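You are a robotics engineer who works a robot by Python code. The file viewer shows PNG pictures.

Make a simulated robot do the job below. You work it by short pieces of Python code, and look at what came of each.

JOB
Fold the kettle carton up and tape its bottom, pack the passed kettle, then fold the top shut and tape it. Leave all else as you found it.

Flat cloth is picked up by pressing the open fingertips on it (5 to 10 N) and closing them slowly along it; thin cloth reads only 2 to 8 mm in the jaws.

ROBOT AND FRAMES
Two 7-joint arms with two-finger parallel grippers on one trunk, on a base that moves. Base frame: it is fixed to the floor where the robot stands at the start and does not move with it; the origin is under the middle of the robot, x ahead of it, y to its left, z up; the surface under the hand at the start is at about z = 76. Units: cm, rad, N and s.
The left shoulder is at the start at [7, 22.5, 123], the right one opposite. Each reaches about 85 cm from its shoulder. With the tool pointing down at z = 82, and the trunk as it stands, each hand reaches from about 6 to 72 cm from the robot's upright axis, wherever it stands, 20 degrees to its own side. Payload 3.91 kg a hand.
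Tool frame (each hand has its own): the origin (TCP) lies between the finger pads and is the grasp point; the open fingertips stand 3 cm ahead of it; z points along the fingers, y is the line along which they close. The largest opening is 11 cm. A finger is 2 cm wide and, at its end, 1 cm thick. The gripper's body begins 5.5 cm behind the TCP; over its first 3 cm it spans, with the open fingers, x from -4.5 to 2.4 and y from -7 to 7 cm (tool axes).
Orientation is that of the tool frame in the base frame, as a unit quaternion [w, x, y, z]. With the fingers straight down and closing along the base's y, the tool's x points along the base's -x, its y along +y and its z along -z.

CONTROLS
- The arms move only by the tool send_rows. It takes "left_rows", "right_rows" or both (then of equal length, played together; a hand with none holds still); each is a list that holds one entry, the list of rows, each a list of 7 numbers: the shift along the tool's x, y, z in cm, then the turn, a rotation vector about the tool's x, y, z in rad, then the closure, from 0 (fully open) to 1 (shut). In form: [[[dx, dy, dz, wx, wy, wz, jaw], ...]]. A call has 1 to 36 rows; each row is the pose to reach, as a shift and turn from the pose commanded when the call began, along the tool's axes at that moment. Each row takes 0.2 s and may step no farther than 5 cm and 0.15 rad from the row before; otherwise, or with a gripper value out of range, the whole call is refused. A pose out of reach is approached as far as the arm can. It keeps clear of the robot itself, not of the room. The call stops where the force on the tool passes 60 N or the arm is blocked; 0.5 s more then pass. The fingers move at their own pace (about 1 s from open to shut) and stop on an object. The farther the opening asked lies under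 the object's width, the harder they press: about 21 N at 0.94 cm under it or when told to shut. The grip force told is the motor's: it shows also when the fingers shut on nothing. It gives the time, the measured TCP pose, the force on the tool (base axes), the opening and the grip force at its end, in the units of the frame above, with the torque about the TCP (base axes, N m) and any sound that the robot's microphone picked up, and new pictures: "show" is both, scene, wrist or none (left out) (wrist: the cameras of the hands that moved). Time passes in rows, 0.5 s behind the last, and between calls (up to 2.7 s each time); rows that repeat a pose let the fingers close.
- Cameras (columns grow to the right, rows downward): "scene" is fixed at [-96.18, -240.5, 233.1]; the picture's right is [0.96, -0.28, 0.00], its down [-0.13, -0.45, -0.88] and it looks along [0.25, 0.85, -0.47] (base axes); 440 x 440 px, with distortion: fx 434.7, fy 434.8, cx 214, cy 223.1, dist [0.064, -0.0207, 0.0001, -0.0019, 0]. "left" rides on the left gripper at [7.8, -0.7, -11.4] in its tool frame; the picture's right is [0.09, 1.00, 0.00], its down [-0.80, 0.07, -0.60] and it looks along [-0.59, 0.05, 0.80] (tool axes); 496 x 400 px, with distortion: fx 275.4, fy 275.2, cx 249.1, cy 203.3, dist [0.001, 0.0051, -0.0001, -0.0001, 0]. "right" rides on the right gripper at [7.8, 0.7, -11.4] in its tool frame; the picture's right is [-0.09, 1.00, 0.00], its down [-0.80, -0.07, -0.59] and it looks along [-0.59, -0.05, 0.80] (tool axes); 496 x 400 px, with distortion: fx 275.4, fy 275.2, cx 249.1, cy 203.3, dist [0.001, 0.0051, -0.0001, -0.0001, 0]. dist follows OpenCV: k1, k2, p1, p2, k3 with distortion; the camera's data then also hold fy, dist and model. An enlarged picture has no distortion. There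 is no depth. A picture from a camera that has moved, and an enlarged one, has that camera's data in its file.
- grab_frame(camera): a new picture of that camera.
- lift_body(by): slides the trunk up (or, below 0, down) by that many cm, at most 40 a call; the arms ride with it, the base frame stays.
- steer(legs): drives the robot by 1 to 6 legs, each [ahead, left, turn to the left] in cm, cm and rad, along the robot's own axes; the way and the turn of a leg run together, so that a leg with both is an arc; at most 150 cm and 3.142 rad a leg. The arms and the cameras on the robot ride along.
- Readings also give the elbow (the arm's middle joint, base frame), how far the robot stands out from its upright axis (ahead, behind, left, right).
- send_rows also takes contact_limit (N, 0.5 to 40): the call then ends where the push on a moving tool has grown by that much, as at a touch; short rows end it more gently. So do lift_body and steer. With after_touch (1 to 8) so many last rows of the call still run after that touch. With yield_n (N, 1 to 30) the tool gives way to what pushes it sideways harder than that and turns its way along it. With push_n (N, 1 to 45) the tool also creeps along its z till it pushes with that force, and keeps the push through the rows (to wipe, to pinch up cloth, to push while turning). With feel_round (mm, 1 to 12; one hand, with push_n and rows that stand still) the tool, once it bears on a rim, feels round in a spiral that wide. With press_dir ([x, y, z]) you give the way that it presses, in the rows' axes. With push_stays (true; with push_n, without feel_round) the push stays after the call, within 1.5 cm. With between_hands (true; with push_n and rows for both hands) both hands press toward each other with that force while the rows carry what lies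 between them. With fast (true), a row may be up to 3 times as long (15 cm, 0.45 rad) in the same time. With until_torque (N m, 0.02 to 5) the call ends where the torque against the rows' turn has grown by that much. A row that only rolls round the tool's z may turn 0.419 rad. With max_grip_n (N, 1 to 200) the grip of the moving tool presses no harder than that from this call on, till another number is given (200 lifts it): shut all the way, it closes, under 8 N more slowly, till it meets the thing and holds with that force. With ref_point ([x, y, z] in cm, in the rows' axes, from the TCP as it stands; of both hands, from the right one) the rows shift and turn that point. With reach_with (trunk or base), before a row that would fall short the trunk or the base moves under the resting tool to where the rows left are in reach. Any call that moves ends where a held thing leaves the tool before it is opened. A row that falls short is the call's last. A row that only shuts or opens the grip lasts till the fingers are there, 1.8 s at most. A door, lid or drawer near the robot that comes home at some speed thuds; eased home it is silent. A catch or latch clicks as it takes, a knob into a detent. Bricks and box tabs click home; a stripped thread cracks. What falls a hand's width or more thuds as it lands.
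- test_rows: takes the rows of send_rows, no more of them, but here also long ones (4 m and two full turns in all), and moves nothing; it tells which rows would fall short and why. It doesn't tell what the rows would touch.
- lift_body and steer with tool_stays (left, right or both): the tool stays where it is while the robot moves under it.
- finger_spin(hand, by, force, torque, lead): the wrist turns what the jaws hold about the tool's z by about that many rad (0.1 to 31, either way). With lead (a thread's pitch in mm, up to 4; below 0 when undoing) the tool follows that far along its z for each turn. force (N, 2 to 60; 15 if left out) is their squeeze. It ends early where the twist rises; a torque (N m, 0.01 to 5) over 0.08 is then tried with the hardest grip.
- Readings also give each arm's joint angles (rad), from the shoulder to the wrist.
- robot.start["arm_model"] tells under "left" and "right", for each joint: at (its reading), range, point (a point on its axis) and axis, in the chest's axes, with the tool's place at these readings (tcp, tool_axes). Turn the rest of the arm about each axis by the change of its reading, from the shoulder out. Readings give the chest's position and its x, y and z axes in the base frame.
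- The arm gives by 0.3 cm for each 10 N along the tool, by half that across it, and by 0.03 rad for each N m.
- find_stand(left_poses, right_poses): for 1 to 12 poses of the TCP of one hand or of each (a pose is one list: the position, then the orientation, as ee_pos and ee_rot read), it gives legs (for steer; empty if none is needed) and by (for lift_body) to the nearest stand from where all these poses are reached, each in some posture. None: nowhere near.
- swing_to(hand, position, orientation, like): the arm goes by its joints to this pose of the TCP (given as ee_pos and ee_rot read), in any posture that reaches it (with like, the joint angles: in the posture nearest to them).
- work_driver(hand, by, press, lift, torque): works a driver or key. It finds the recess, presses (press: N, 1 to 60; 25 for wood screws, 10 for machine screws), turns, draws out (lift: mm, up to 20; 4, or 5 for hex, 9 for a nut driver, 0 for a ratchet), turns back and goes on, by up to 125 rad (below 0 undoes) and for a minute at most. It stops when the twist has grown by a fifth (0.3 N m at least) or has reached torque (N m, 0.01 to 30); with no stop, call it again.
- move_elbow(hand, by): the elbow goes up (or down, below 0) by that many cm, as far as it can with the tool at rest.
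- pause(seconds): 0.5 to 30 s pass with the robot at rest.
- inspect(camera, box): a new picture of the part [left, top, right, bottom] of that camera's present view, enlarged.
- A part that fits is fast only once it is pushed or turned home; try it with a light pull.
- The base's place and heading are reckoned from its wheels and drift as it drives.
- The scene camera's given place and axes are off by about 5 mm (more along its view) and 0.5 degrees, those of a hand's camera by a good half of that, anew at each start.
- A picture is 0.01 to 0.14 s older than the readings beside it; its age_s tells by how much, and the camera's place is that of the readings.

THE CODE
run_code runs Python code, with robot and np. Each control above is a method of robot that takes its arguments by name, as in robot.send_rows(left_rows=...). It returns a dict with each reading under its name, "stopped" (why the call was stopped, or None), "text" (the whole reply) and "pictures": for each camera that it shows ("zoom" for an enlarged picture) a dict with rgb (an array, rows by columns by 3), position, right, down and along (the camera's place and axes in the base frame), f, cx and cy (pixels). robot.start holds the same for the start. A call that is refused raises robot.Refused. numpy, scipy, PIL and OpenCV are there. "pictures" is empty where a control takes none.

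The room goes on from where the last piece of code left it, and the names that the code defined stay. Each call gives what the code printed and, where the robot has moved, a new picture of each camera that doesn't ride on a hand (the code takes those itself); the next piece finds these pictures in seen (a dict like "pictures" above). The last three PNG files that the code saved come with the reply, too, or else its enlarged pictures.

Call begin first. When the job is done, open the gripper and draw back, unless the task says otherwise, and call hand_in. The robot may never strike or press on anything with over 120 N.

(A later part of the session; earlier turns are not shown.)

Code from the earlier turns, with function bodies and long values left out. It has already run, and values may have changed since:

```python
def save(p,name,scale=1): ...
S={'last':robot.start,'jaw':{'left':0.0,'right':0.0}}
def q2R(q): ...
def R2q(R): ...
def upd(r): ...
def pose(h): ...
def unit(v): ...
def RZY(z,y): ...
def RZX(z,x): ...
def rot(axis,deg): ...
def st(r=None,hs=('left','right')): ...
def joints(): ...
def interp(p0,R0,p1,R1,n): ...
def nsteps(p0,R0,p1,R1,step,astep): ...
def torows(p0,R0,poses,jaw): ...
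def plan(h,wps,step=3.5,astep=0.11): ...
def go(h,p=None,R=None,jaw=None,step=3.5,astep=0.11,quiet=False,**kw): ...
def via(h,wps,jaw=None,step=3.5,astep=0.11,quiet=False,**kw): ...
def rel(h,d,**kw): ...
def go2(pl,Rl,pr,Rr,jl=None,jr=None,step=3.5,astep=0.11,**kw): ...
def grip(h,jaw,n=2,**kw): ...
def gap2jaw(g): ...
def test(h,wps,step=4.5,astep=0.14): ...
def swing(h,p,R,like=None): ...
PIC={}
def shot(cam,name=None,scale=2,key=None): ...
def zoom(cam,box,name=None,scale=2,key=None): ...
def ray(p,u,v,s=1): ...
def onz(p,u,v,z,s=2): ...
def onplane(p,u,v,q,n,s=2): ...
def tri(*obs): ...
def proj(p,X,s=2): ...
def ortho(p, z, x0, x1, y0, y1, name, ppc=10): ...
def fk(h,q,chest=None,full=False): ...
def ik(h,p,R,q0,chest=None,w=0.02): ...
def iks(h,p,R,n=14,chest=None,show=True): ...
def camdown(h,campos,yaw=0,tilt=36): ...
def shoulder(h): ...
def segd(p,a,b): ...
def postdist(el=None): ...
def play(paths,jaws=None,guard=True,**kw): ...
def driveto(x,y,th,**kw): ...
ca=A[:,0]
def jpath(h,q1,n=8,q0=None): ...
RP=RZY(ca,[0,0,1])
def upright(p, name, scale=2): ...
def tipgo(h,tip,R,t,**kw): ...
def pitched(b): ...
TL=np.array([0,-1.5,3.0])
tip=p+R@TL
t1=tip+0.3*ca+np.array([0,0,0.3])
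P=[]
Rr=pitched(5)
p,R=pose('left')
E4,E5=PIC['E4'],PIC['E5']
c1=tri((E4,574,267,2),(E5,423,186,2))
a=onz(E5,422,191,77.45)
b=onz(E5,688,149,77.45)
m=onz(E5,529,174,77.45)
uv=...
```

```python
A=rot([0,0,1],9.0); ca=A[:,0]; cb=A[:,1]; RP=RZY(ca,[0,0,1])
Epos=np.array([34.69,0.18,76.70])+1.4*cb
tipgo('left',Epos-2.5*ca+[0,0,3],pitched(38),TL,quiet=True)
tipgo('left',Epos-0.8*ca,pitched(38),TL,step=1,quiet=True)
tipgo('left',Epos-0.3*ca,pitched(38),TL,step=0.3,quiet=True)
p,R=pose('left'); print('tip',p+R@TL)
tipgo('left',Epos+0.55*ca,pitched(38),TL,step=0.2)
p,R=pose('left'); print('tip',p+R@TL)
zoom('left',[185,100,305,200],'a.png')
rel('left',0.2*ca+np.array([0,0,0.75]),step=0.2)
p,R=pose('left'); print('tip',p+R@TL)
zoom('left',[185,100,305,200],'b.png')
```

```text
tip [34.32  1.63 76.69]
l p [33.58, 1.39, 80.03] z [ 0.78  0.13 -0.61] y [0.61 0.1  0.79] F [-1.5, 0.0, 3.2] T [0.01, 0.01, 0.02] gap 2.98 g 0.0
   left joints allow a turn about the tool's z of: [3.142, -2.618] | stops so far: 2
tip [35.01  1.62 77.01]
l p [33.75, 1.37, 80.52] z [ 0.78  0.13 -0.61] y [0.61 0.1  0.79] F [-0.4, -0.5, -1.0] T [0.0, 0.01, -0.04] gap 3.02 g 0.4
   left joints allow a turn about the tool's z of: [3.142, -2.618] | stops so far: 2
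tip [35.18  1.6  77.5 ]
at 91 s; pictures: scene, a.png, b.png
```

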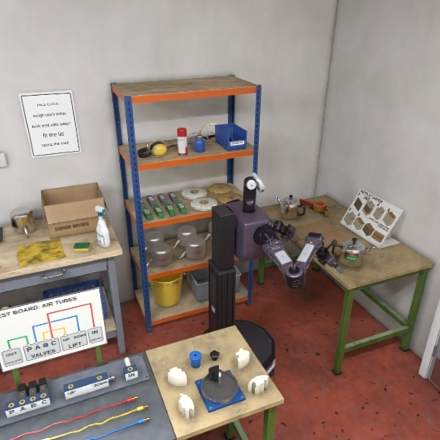

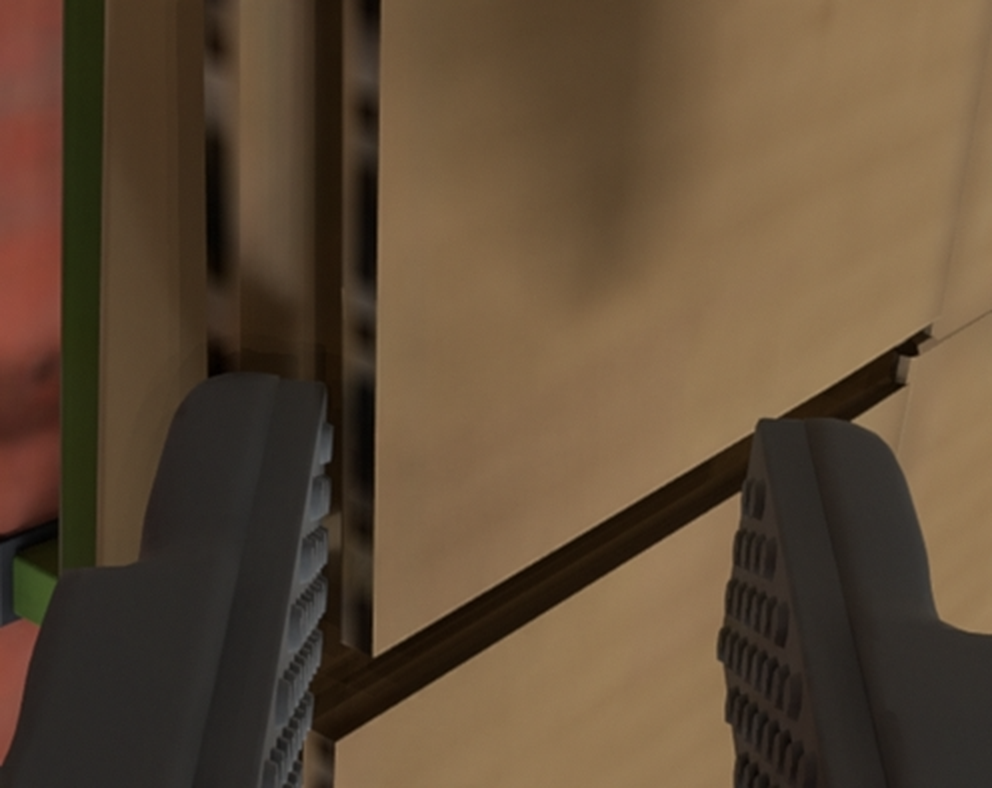

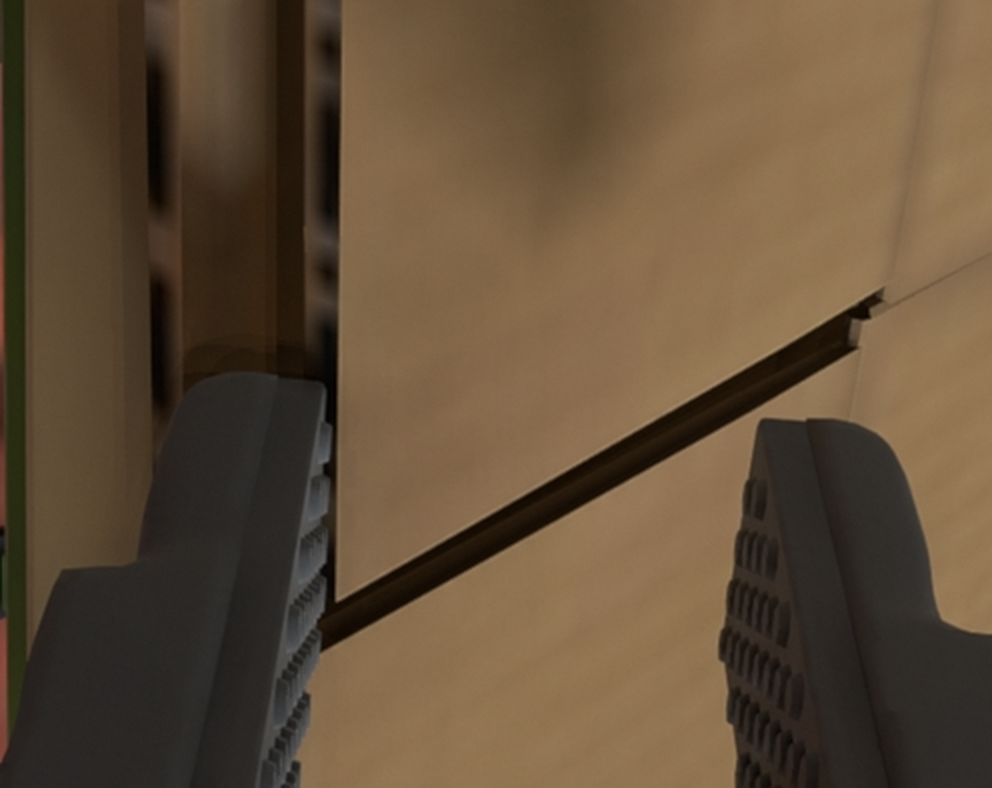

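```python
rel('left',-3*ca,quiet=True)
tipc=np.array([0,0,3.0])
tipgo('left',[31.5,-3.0,76.6],RP,tipc,jaw=gap2jaw(3.5))
r=tipgo('left',np.array([31.5,-3.0,76.6])+6.0*ca,RP,tipc,step=0.4,contact_limit=4)
p,R=pose('left'); print('tip',p+R@tipc)
shot('left','a.png')
```

```text
l p [28.56, -3.4, 76.56] z [0.99 0.16 0.  ] y [-0.  0.  1.] F [-0.1, 0.5, 0.4] T [0.01, 0.02, -0.01] gap 3.5 g 0.1
   left joints allow a turn about the tool's z of: [2.269, -4.712] | stops so far: 2
l p [33.21, -2.75, 76.54] z [0.99 0.16 0.  ] y [-0.  0.  1.] F [-1.0, 0.7, -0.4] T [0.01, 0.06, 0.01] gap 3.5 g 0.7
  STOPPED: stopped in row 14 (left hand): the force on the tool changed by as much as was asked; the commanded pose now lies on the row's line, as far along as the tool got
   left joints allow a turn about the tool's z of: [2.269, -4.363] | stops so far: 2 | stopped in row 14 (left hand): the force on the tool changed by as much as was asked; the commanded pose now lies on the row's line, as far along as the tool got
tip [36.17 -2.27 76.54]
at 98 s; pictures: scene, a.png
```

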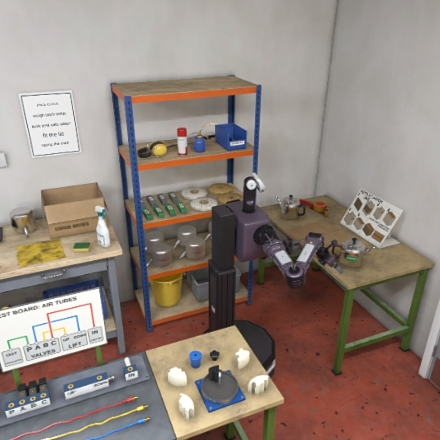

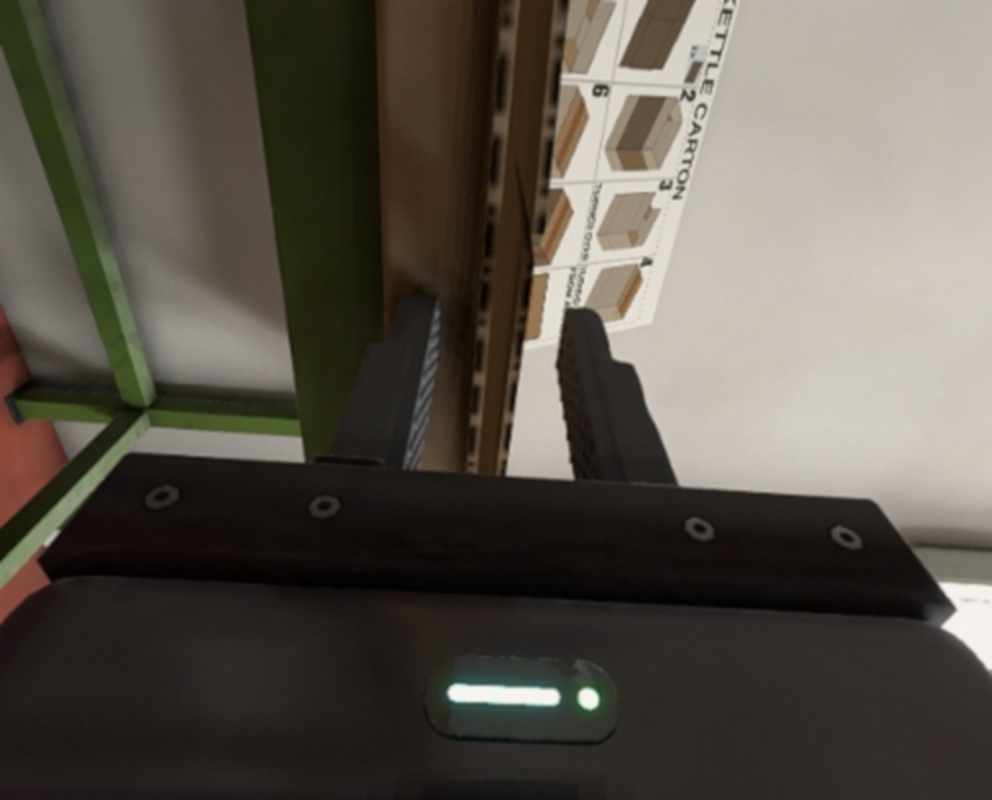

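```python
rel('left',-0.08*ca+[0,0,-0.1],quiet=True)
grip('left',1.0,n=6)
rel('left',-3*ca+[0,0,0.1],step=0.6)
shot('left','a.png')
if S['last']['left_finger_gap']>0.2:
    rel('left',-6*ca,step=1)
    shot('left','b.png')
```

```text
l p [33.06, -2.76, 76.88] z [0.99 0.16 0.01] y [-0.01 -0.    1.  ] F [-1.7, 0.4, 4.6] T [-0.05, -0.09, 0.0] gap 0.7 g 20.7
   left joints allow a turn about the tool's z of: [2.269, -4.363] | stops so far: 2
l p [30.3, -3.09, 76.84] z [0.99 0.16 0.01] y [-0.01 -0.01  1.  ] F [2.1, 0.5, 2.2] T [-0.04, -0.05, 0.03] gap 0.7 g 21.1
   left joints allow a turn about the tool's z of: [2.269, -4.712] | stops so far: 2
l p [24.24, -4.15, 76.74] z [0.99 0.16 0.  ] y [-0. -0.  1.] F [0.0, -0.1, 1.7] T [-0.05, 0.01, 0.07] gap 0.7 g 21.5
   left joints allow a turn about the tool's z of: [2.094, -4.538] | stops so far: 2
at 104 s; pictures: scene, a.png, b.png
```

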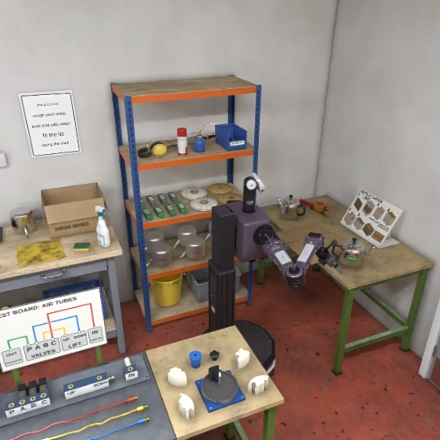

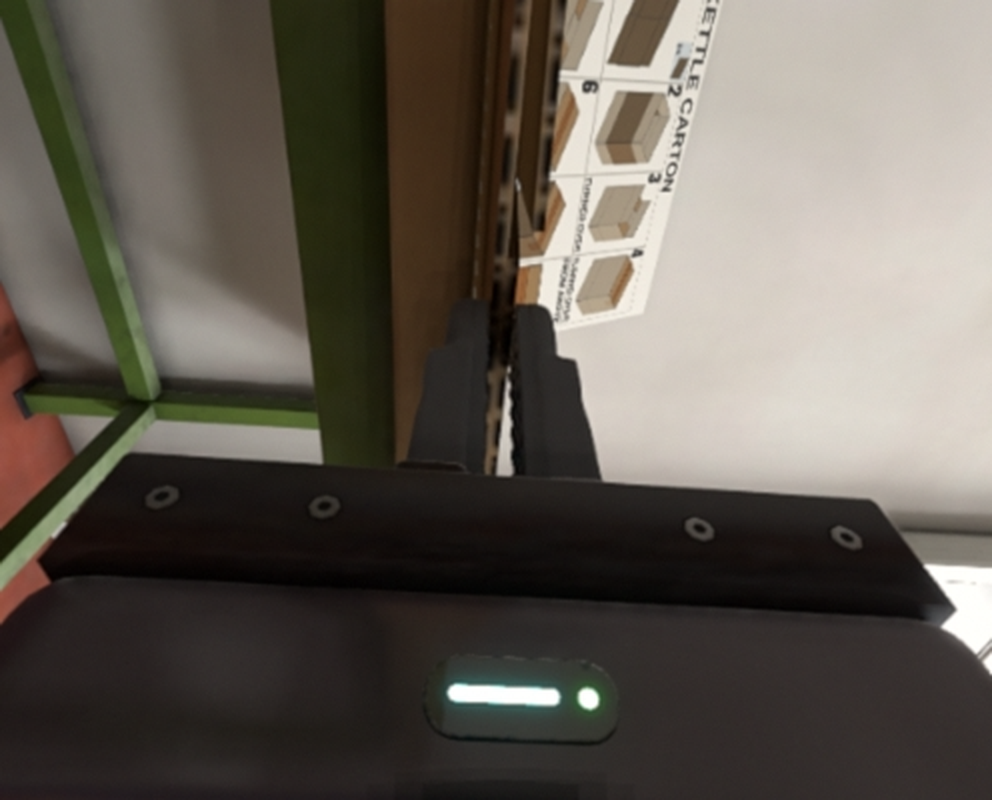

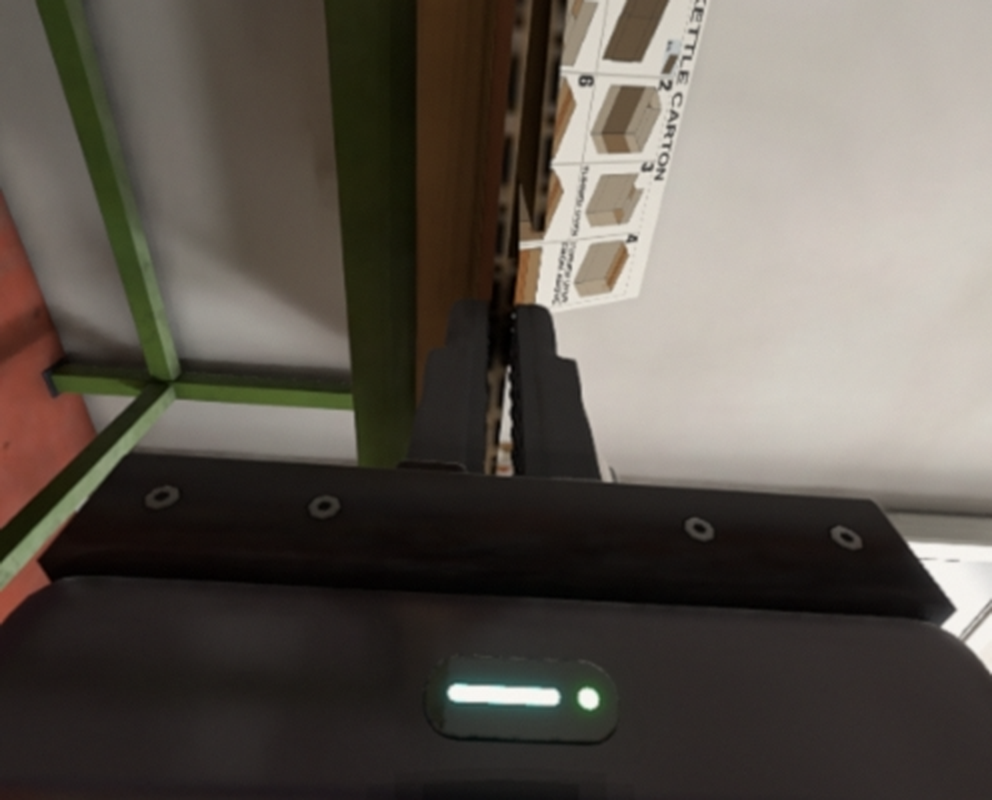

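```python
grip('left',gap2jaw(4),n=4)
go('left',[18,-7,77],RP,quiet=True)
shot('left','a.png',key='E6')
go('left',[20,-7,90],pitched(40))
shot('left','b.png',key='E7')
ortho(PIC['E7'],77.3,15,75,-40,25,'c.png',12)
```

```text
l p [24.23, -4.14, 76.76] z [0.99 0.16 0.  ] y [-0. -0.  1.] F [-0.7, 0.1, -0.4] T [-0.01, 0.02, -0.02] gap 4.02 g 0.0
   left joints allow a turn about the tool's z of: [2.094, -4.538] | stops so far: 2
l p [19.68, -7.13, 89.97] z [ 0.76  0.12 -0.64] y [0.63 0.1  0.77] F [0.1, -0.2, -0.6] T [0.03, 0.03, -0.02] gap 4.02 g 0.1
   left joints allow a turn about the tool's z of: [3.491, -2.443] | stops so far: 2
at 109 s; pictures: scene, a.png, b.png, c.png
```

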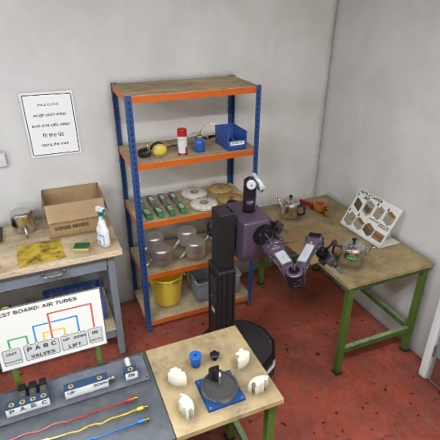

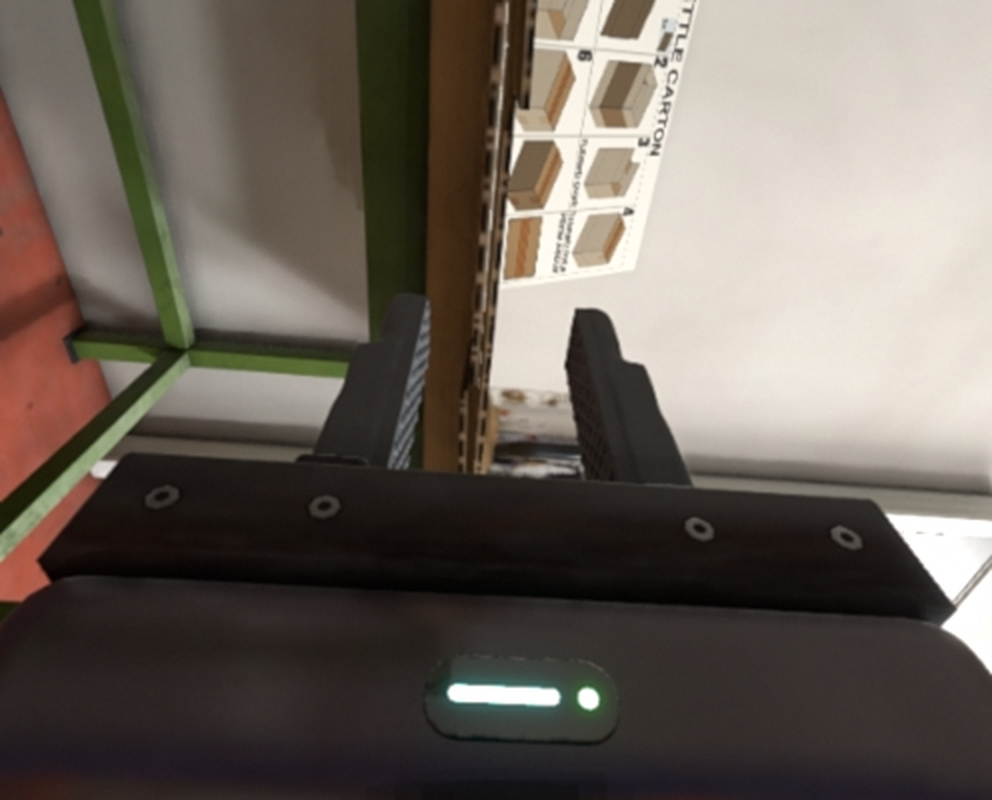

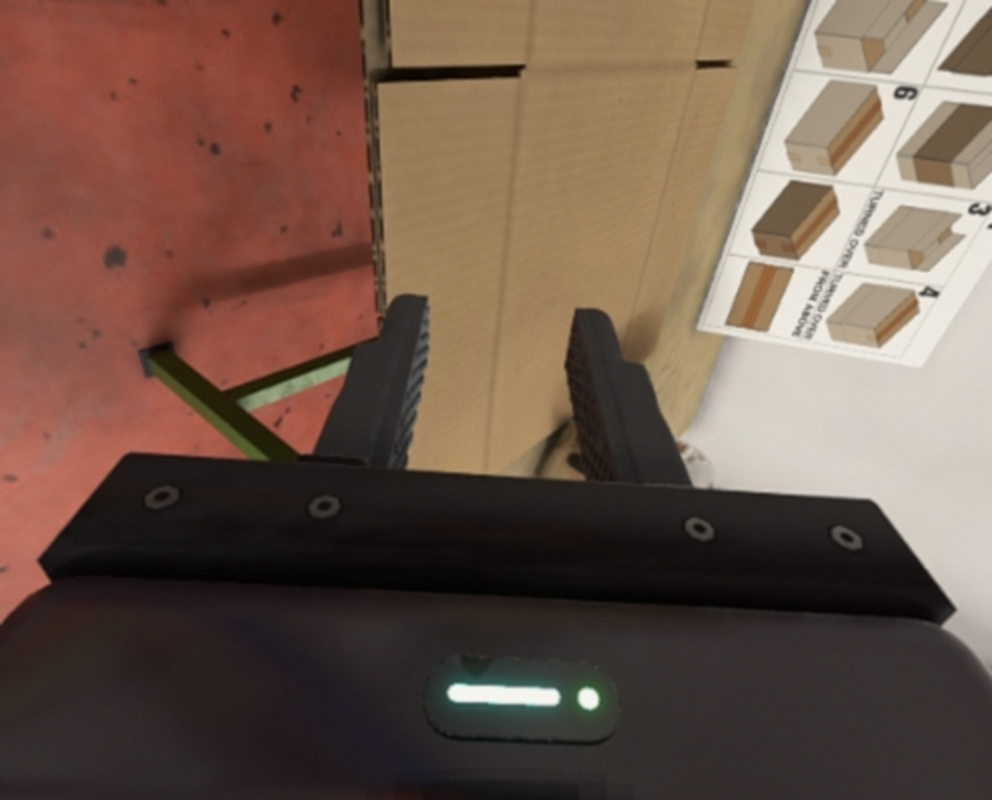

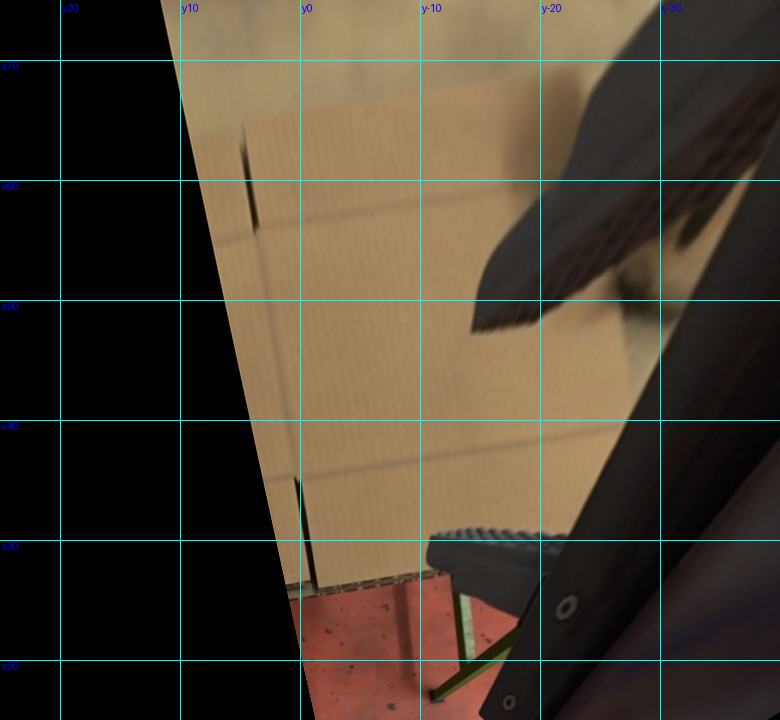

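```python
A=rot([0,0,1],9.6); ca=A[:,0]; cb=A[:,1]; RP=RZY(ca,[0,0,1])
Emid=np.array([27.25,-6.7,76.65])
tipgo('left',Emid-2*ca,RP,tipc,quiet=True)
tipgo('left',Emid+7.3*ca,RP,tipc,step=1.5)
grip('left',1.0,n=4)
rel('left',6*cb+[0,0,0.1],step=1)
shot('left','a.png')
def arc(h,c,axis,deg,n=None,shift=(0,0,0)):
    p,R=pose(h); n=n or max(1,int(np.ceil(abs(deg)/4))); c=np.array(c,float)
    return [(c+rot(axis,deg*i/n)@(p-c)+np.array(shift)*i/n,rot(axis,deg*i/n)@R) for i in range(1,n+1)]
p,R=pose('left'); hinge=p+R@np.array([0,0,3+1.45])
st(play({'left':arc('left',hinge,cb,-15,6)}),('left',))
st(upd(robot.pause(seconds=1)),('left',))
shot('left','b.png')
zoom('scene',[280,205,350,275],'c.png')
```

```text
l p [31.7, -6.09, 76.7] z [ 0.99  0.16 -0.  ] y [0.   0.01 1.  ] F [0.3, 0.2, 0.4] T [0.03, 0.02, -0.01] gap 4.02 g 0.1
   left joints allow a turn about the tool's z of: [2.269, -4.712] | stops so far: 2
l p [31.71, -6.05, 76.71] z [ 0.99  0.17 -0.  ] y [0. 0. 1.] F [-0.8, 1.1, 2.6] T [0.04, -0.01, -0.01] gap 1.16 g 20.3
   left joints allow a turn about the tool's z of: [2.269, -4.712] | stops so far: 2
l p [30.61, -0.13, 76.74] z [ 0.99  0.16 -0.  ] y [0. 0. 1.] F [-0.5, -0.3, -0.2] T [0.04, 0.02, -0.05] gap 1.16 g 20.6
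   left joints allow a turn about the tool's z of: [2.443, -4.712] | stops so far: 2
l p [30.76, -0.17, 75.55] z [0.96 0.16 0.25] y [-0.25 -0.04  0.97] F [0.4, 0.2, -0.7] T [-0.01, 0.29, -0.04] gap 1.16 g 21.2
   left joints allow a turn about the tool's z of: [2.443, -4.887] | stops so far: 2
l p [30.77, -0.17, 75.6] z [0.96 0.16 0.25] y [-0.24 -0.04  0.97] F [-0.3, 1.0, -0.2] T [0.0, 0.33, 0.02] gap 1.16 g 21.0
   stops so far: 2
at 119 s; pictures: scene, a.png, b.png, c.png
```

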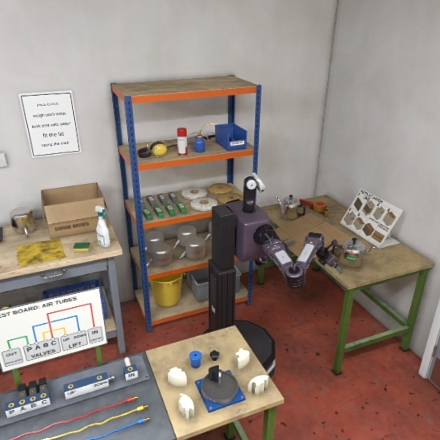

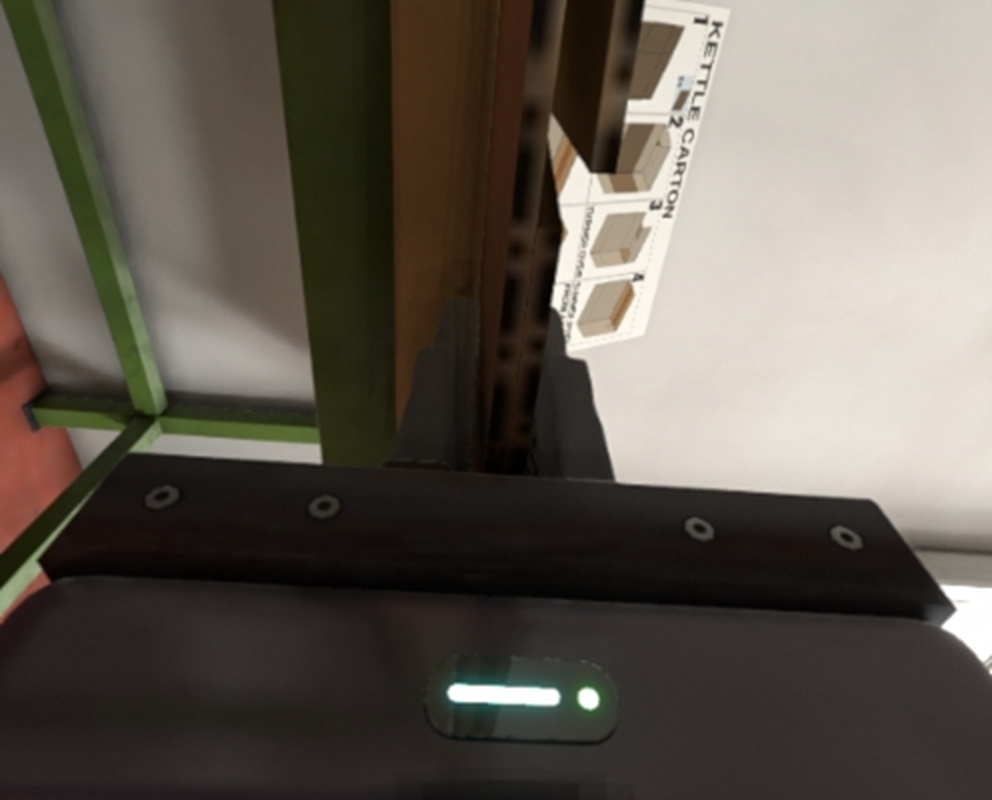

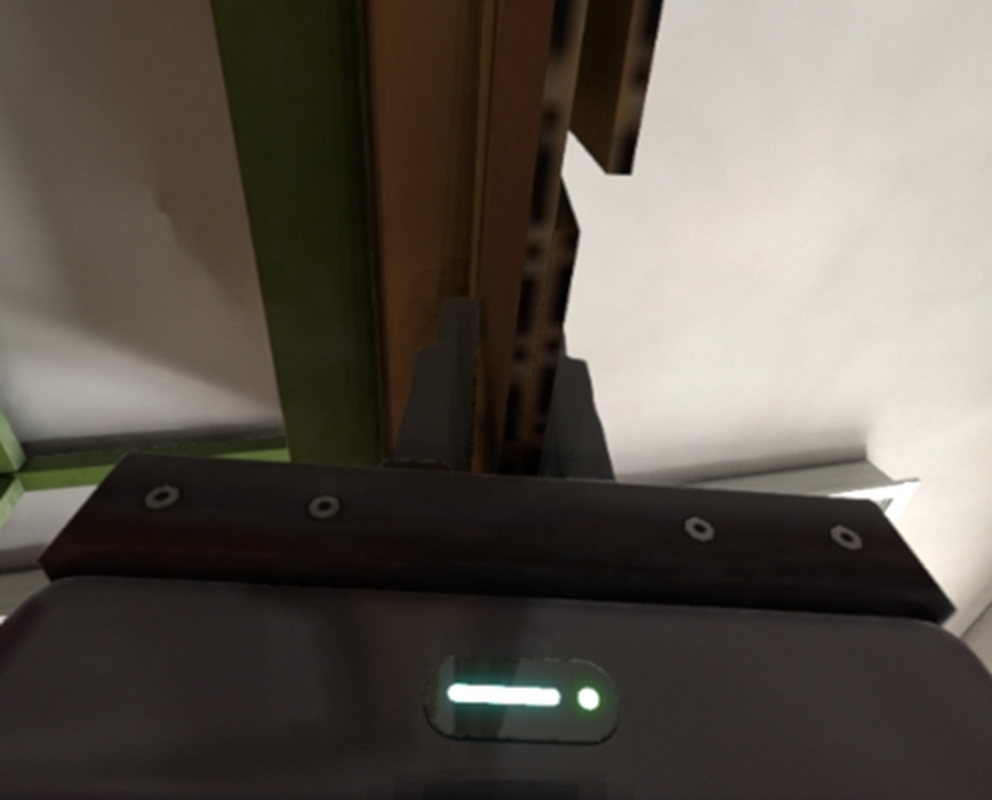

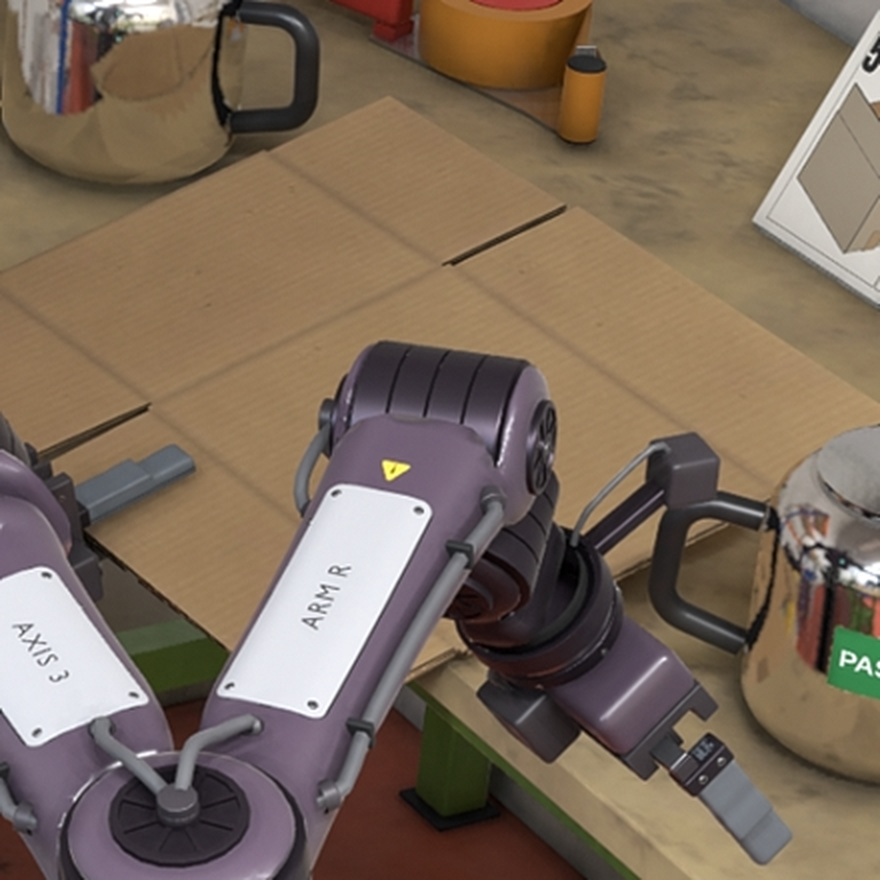

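```python
TF=np.array([0,0,34.8])
def cartonpath(b0,b1,F1,n):
    p,R=pose('left'); F0=p+R@TF
    return [((F0+(np.array(F1)-F0)*i/n)-pitched(b0+(b1-b0)*i/n)@TF,pitched(b0+(b1-b0)*i/n)) for i in range(1,n+1)]
p,R=pose('left'); print('F',p+R@TF)
st(play({'left':cartonpath(-15,15,[64,5.4,79],12)}),('left',))
r=upd(robot.lift_body(by=12,tool_stays='left')); st(); joints()
st(play({'left':cartonpath(15,48,[59,4.6,78.5],14)}),('left',))
r=upd(robot.lift_body(by=12,tool_stays='left')); st(); joints()
zoom('scene',[260,170,390,300],'c.png')
```

```text
F [64.06  5.28 84.16]
l p [30.78, -0.17, 88.06] z [ 0.96  0.16 -0.25] y [0.24 0.04 0.97] F [1.3, -0.1, -1.4] T [-0.03, 0.26, -0.01] gap 1.16 g 20.5
   left joints allow a turn about the tool's z of: [2.443, -4.538] | stops so far: 2
l p [30.8, -0.16, 87.89] z [ 0.95  0.16 -0.25] y [0.25 0.05 0.97] F [-0.5, -0.1, -2.0] T [-0.02, 0.29, 0.0] gap 1.16 g 20.8
r p [24.91, -61.52, 110.01] z [ 0.64  0.08 -0.77] y [ 0.13 -0.99  0.  ] F [0.1, -0.6, 0.1] T [0.0, -0.02, -0.01] gap 11.0 g 0.0
   stops so far: 2
left [0.099, 0.85, -0.915, 1.709, 0.702, -0.367, -0.773] elbow [-15.78, 11.29, 106.64]
right [2.18, 1.792, -1.941, 2.463, -1.248, -0.335, -0.967] elbow [-10.95, -84.68, 124.06]
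base [-20.12, -33.46, 0.119] chest [-20.26, -33.33, 127.4] out [58.4, 26.5, 52.0, 59.3] t 124.1
l p [35.78, 0.7, 104.39] z [ 0.67  0.12 -0.74] y [0.73 0.12 0.68] F [0.2, -0.6, -2.5] T [-0.05, 0.22, 0.0] gap 1.15 g 20.7
   left joints allow a turn about the tool's z of: [3.491, -5.934] | stops so far: 2
l p [35.93, 0.68, 104.37] z [ 0.66  0.12 -0.74] y [0.73 0.12 0.67] F [-0.6, 0.1, -1.8] T [-0.02, 0.22, -0.01] gap 1.16 g 21.0
r p [24.98, -61.74, 122.15] z [ 0.64  0.08 -0.76] y [ 0.13 -0.99  0.  ] F [1.1, 0.0, 0.0] T [-0.01, -0.01, 0.0] gap 11.0 g 0.1
   stops so far: 2
left [0.386, 0.794, -0.511, 1.726, -0.661, -0.876, -0.176] elbow [-9.31, 11.64, 119.74]
right [2.169, 1.792, -1.923, 2.468, -1.253, -0.33, -0.962] elbow [-10.73, -84.68, 135.96]
base [-20.12, -33.46, 0.119] chest [-20.22, -33.4, 139.39] out [63.5, 26.5, 51.2, 59.3] t 130.2
at 130 s; pictures: scene, c.png
```

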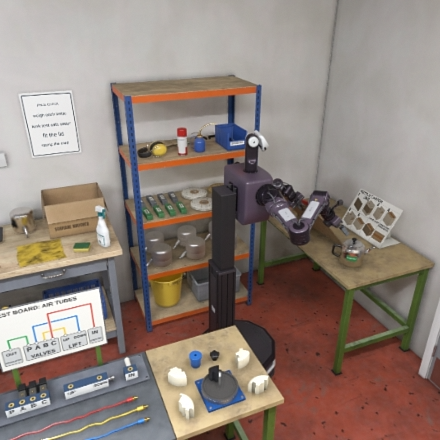

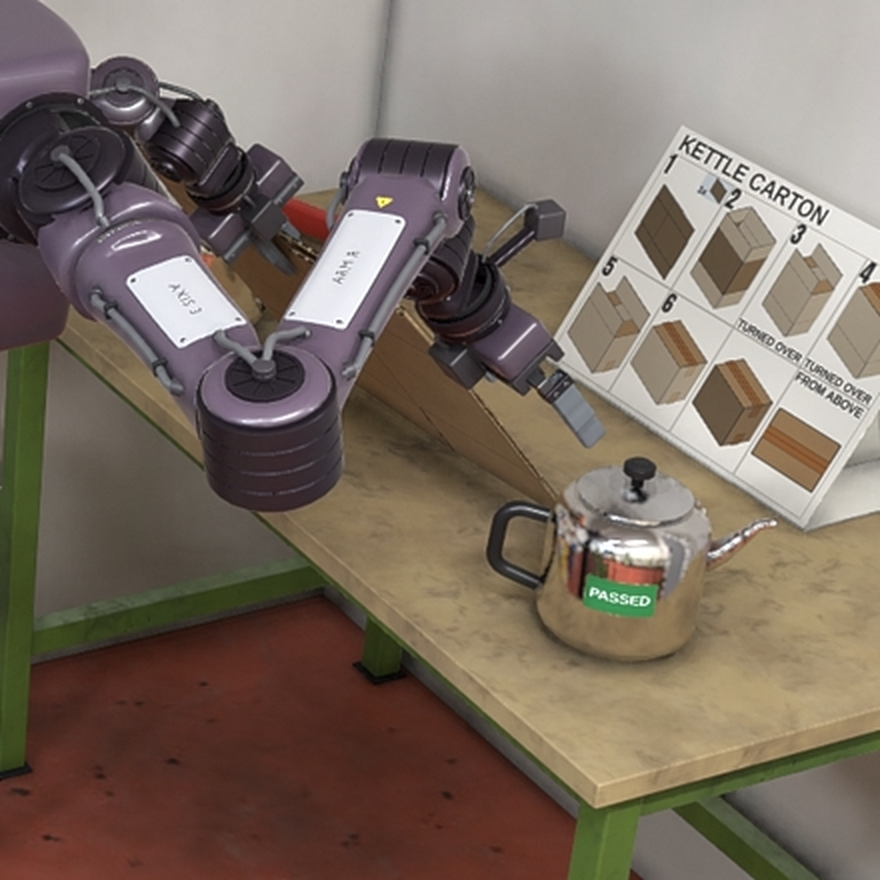

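```python
driveto(-7,-29,0.118,tool_stays='left'); joints()
st(play({'left':cartonpath(48,90,[52,3.4,78],16)}),('left',)); joints(); print(postdist())
driveto(10,-20,0.118,tool_stays='left'); joints(); st()
zoom('scene',[260,150,390,280],'c.png')
```

```text
base [-7.11, -28.7, 0.122] None post 12.1
left [0.023, 1.073, -0.501, 2.196, -0.473, -0.988, -0.021] elbow [-4.23, 20.31, 124.06]
right [2.169, 1.791, -1.923, 2.464, -1.253, -0.328, -0.962] elbow [2.46, -80.14, 136.16]
base [-7.11, -28.7, 0.122] chest [-6.96, -28.74, 139.22] out [49.9, 26.5, 56.4, 59.3] t 133.7
l p [52.17, 3.49, 112.82] z [ 0. -0. -1.] y [ 0.99  0.17 -0.  ] F [0.5, 1.0, -1.7] T [0.03, -0.01, 0.02] gap 1.18 g 21.0
   left joints allow a turn about the tool's z of: [3.84, -2.443] | stops so far: 2
left [1.634, 0.435, -1.758, 0.855, -1.48, 0.148, 0.471] elbow [23.13, 8.52, 141.57]
right [2.208, 1.813, -1.988, 2.47, -1.239, -0.356, -0.988] elbow [2.08, -79.97, 136.48]
base [-7.12, -28.7, 0.122] chest [-6.66, -28.72, 140.15] out [68.7, 26.5, 40.2, 59.4] t 139.1
27.55734566318026
base [10.39, -19.65, 0.115] None post 20.3
left [1.705, 0.794, -1.745, 1.899, -1.463, 0.072, 1.147] elbow [34.69, 25.99, 142.46]
right [2.166, 1.796, -1.929, 2.466, -1.246, -0.335, -0.969] elbow [20.11, -71.04, 136.28]
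base [10.39, -19.65, 0.115] chest [10.84, -19.59, 139.54] out [50.6, 26.5, 49.4, 59.3] t 144.0
l p [52.76, 3.84, 112.85] z [-0.01 -0.01 -1.  ] y [ 0.99  0.16 -0.01] F [-0.6, 1.3, -3.4] T [0.0, 0.0, -0.01] gap 1.18 g 20.7
r p [55.9, -48.11, 122.18] z [ 0.64  0.08 -0.76] y [ 0.13 -0.99 -0.  ] F [-0.3, -0.5, 1.0] T [0.02, 0.0, 0.03] gap 11.0 g 0.0
   stops so far: 2
at 144 s; pictures: scene, c.png
```

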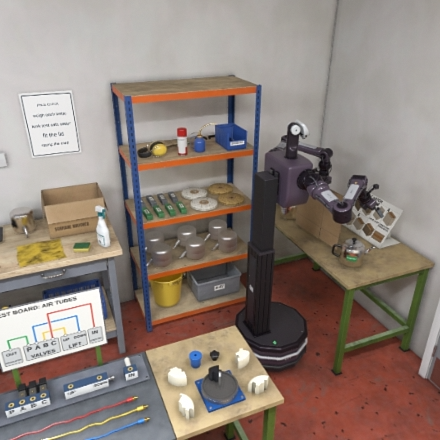

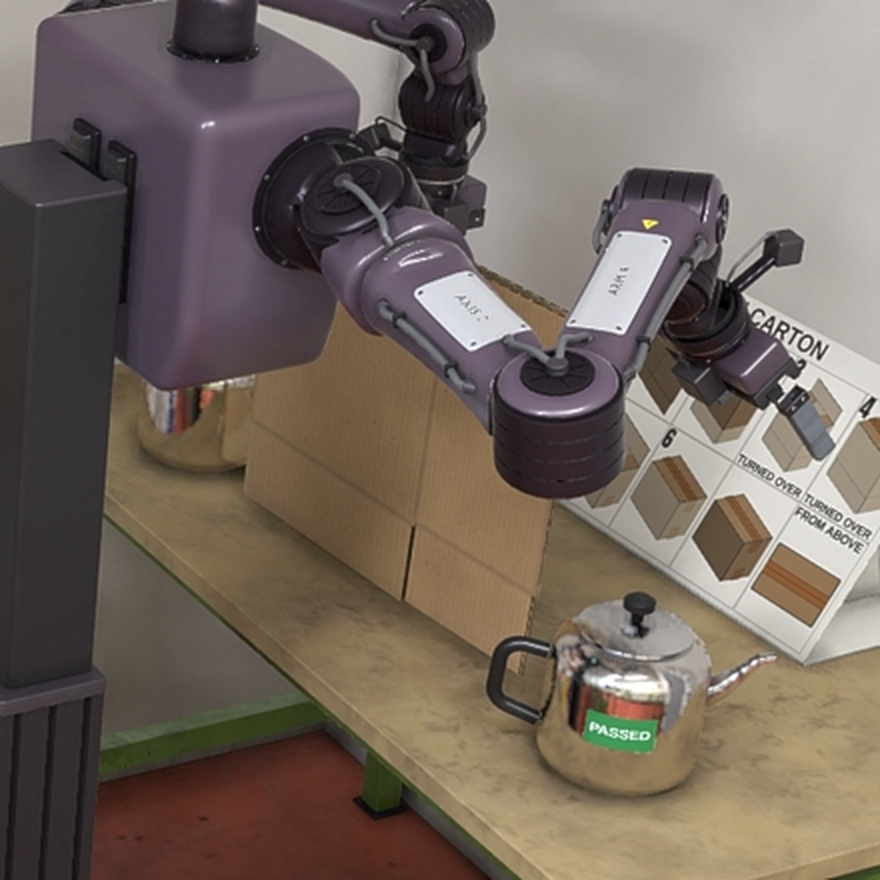

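```python
go('left',[53,2.5,112.5],pitched(90),quiet=True)
r=rel('left',[0,0,-3],step=0.3,contact_limit=5)
st(upd(robot.pause(seconds=1)),('left',))
RRv=RZY([0,0,-1],ca)     # camera on the left side
RRw=RZY([0,0,-1],-ca)    # camera on the right side
print(RRv[:,0],RRw[:,0])
iks('right',[54,-12,112],RRv); iks('right',[54,-12,112],RRw)
```

```text
l p [52.77, 2.51, 110.86] z [ 0.  0. -1.] y [0.99 0.16 0.  ] F [0.1, 0.1, -0.9] T [-0.01, -0.02, 0.0] gap 1.18 g 21.3
  STOPPED: stopped in row 7 (left hand): the force on the tool changed by as much as was asked; the commanded pose now lies on the row's line, as far along as the tool got
   left joints allow a turn about the tool's z of: [4.363, -1.745] | stops so far: 2 | stopped in row 7 (left hand): the force on the tool changed by as much as was asked; the commanded pose now lies on the row's line, as far along as the tool got
l p [52.75, 2.5, 110.86] z [ 0.  0. -1.] y [0.99 0.16 0.  ] F [0.0, 0.3, -0.4] T [-0.01, 0.05, 0.02] gap 1.18 g 20.8
   stops so far: 2
[-0.17  0.99  0.  ] [ 0.17 -0.99  0.  ]
right [ 1.95  0.07 -2.07  1.64 -1.08  0.35 -1.62] margin 0.39 elbow [ 47.86 -37.97 150.06]
right [ 1.94  0.07 -2.05  1.64 -1.09  0.34  1.51] margin 0.37 elbow [ 47.97 -38.07 149.8 ]
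at 148 s; pictures: scene
```

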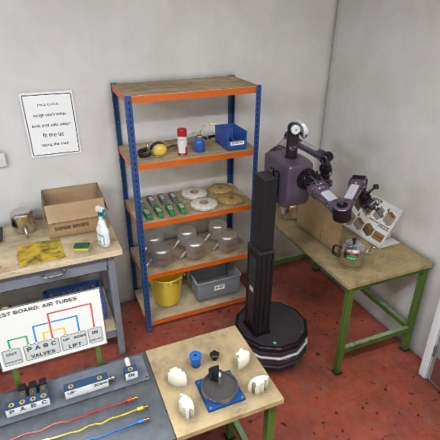

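```python
via('right',[([55,-30,126],rot([0,0,1],45)@RRw),([56,-19,124],RRw)]); joints()
shot('right','a.png',key='T1')
rel('left',[0,0,-0.3],step=0.1)
st(upd(robot.pause(seconds=1)),('left',))
```

```text
r p [55.97, -18.81, 123.94] z [-0. -0. -1.] y [-0.99 -0.16  0.  ] F [-1.3, -0.1, -0.8] T [-0.01, 0.04, 0.02] gap 11.0 g 0.0
   right joints allow a turn about the tool's z of: [1.571, -4.712] | stops so far: 2
left [1.845, 0.716, -1.986, 1.916, -1.283, 0.112, 1.222] elbow [35.69, 24.42, 145.21]
right [2.208, 0.312, -1.99, 1.78, -1.243, 0.545, 1.381] elbow [44.43, -45.96, 156.16]
base [10.39, -19.65, 0.115] chest [10.96, -19.39, 139.7] out [52.6, 26.5, 48.3, 36.6] t 152.9
l p [52.77, 2.68, 110.93] z [ 0.  0. -1.] y [0.99 0.16 0.  ] F [0.4, -0.7, 6.8] T [0.07, 0.08, -0.04] gap 1.18 g 21.0
   left joints allow a turn about the tool's z of: [4.363, -1.745] | stops so far: 2
l p [52.79, 2.68, 110.93] z [ 0.  0. -1.] y [0.99 0.16 0.  ] F [0.0, -0.9, 6.1] T [0.07, 0.09, -0.04] gap 1.18 g 21.4
   stops so far: 2
at 155 s; pictures: scene, a.png
```

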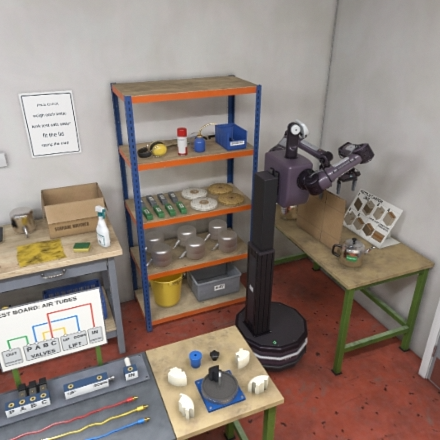

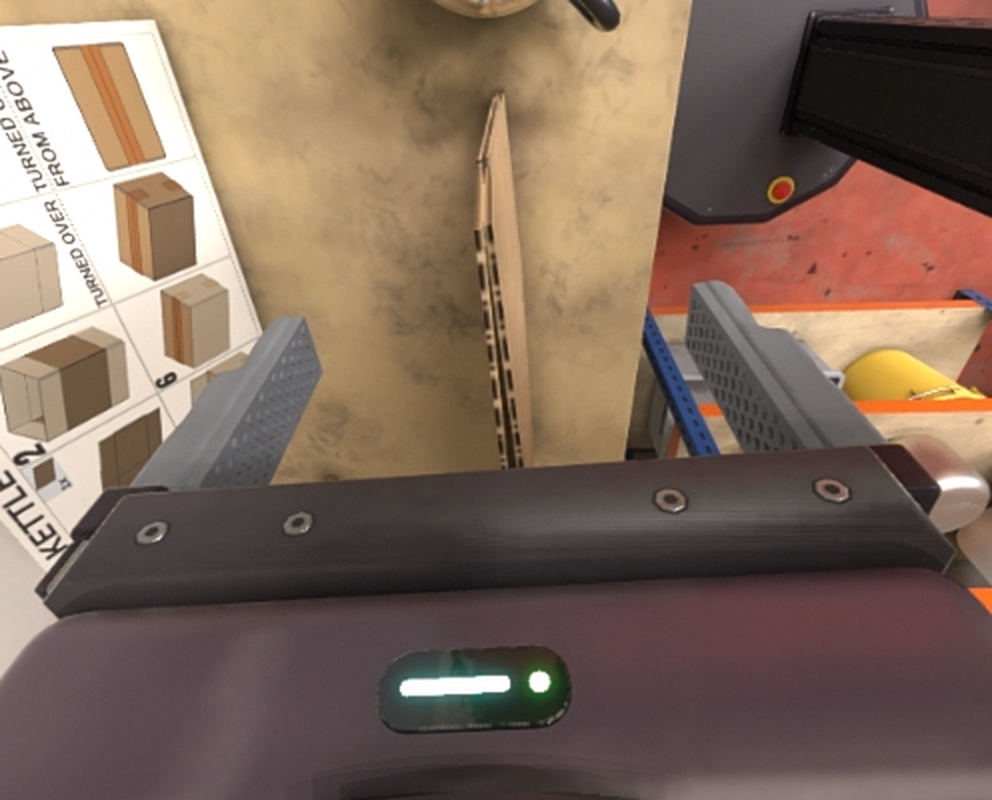

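```python
p,R=pose('left'); hinge=p+R@np.array([0,0,4.45]); print(hinge)
st(play({'left':arc('left',hinge,cb,11,5)}),('left',))
st(play({'left':arc('left',hinge,cb,11,5)}),('left',))
st(upd(robot.pause(seconds=1)),('left',))
shot('right','a.png',key='T2')
shot('left','b.png')
```

```text
[ 52.8    2.68 106.48]
l p [53.81, 2.81, 110.74] z [-0.17 -0.03 -0.99] y [ 0.97  0.16 -0.17] F [1.7, 2.4, 5.6] T [0.07, -0.43, -0.02] gap 1.15 g 20.4
   left joints allow a turn about the tool's z of: [4.189, -1.92] | stops so far: 2
l p [54.43, 2.95, 110.2] z [-0.36 -0.06 -0.93] y [ 0.92  0.15 -0.37] F [-0.5, 0.0, -1.9] T [0.01, -0.12, -0.01] gap 1.16 g 21.0
   left joints allow a turn about the tool's z of: [4.189, -2.094] | stops so far: 2
l p [54.44, 2.87, 110.18] z [-0.37 -0.07 -0.93] y [ 0.92  0.15 -0.37] F [0.6, 0.4, -1.2] T [0.0, -0.11, -0.01] gap 1.16 g 20.5
   stops so far: 2
at 159 s; pictures: scene, a.png, b.png
```

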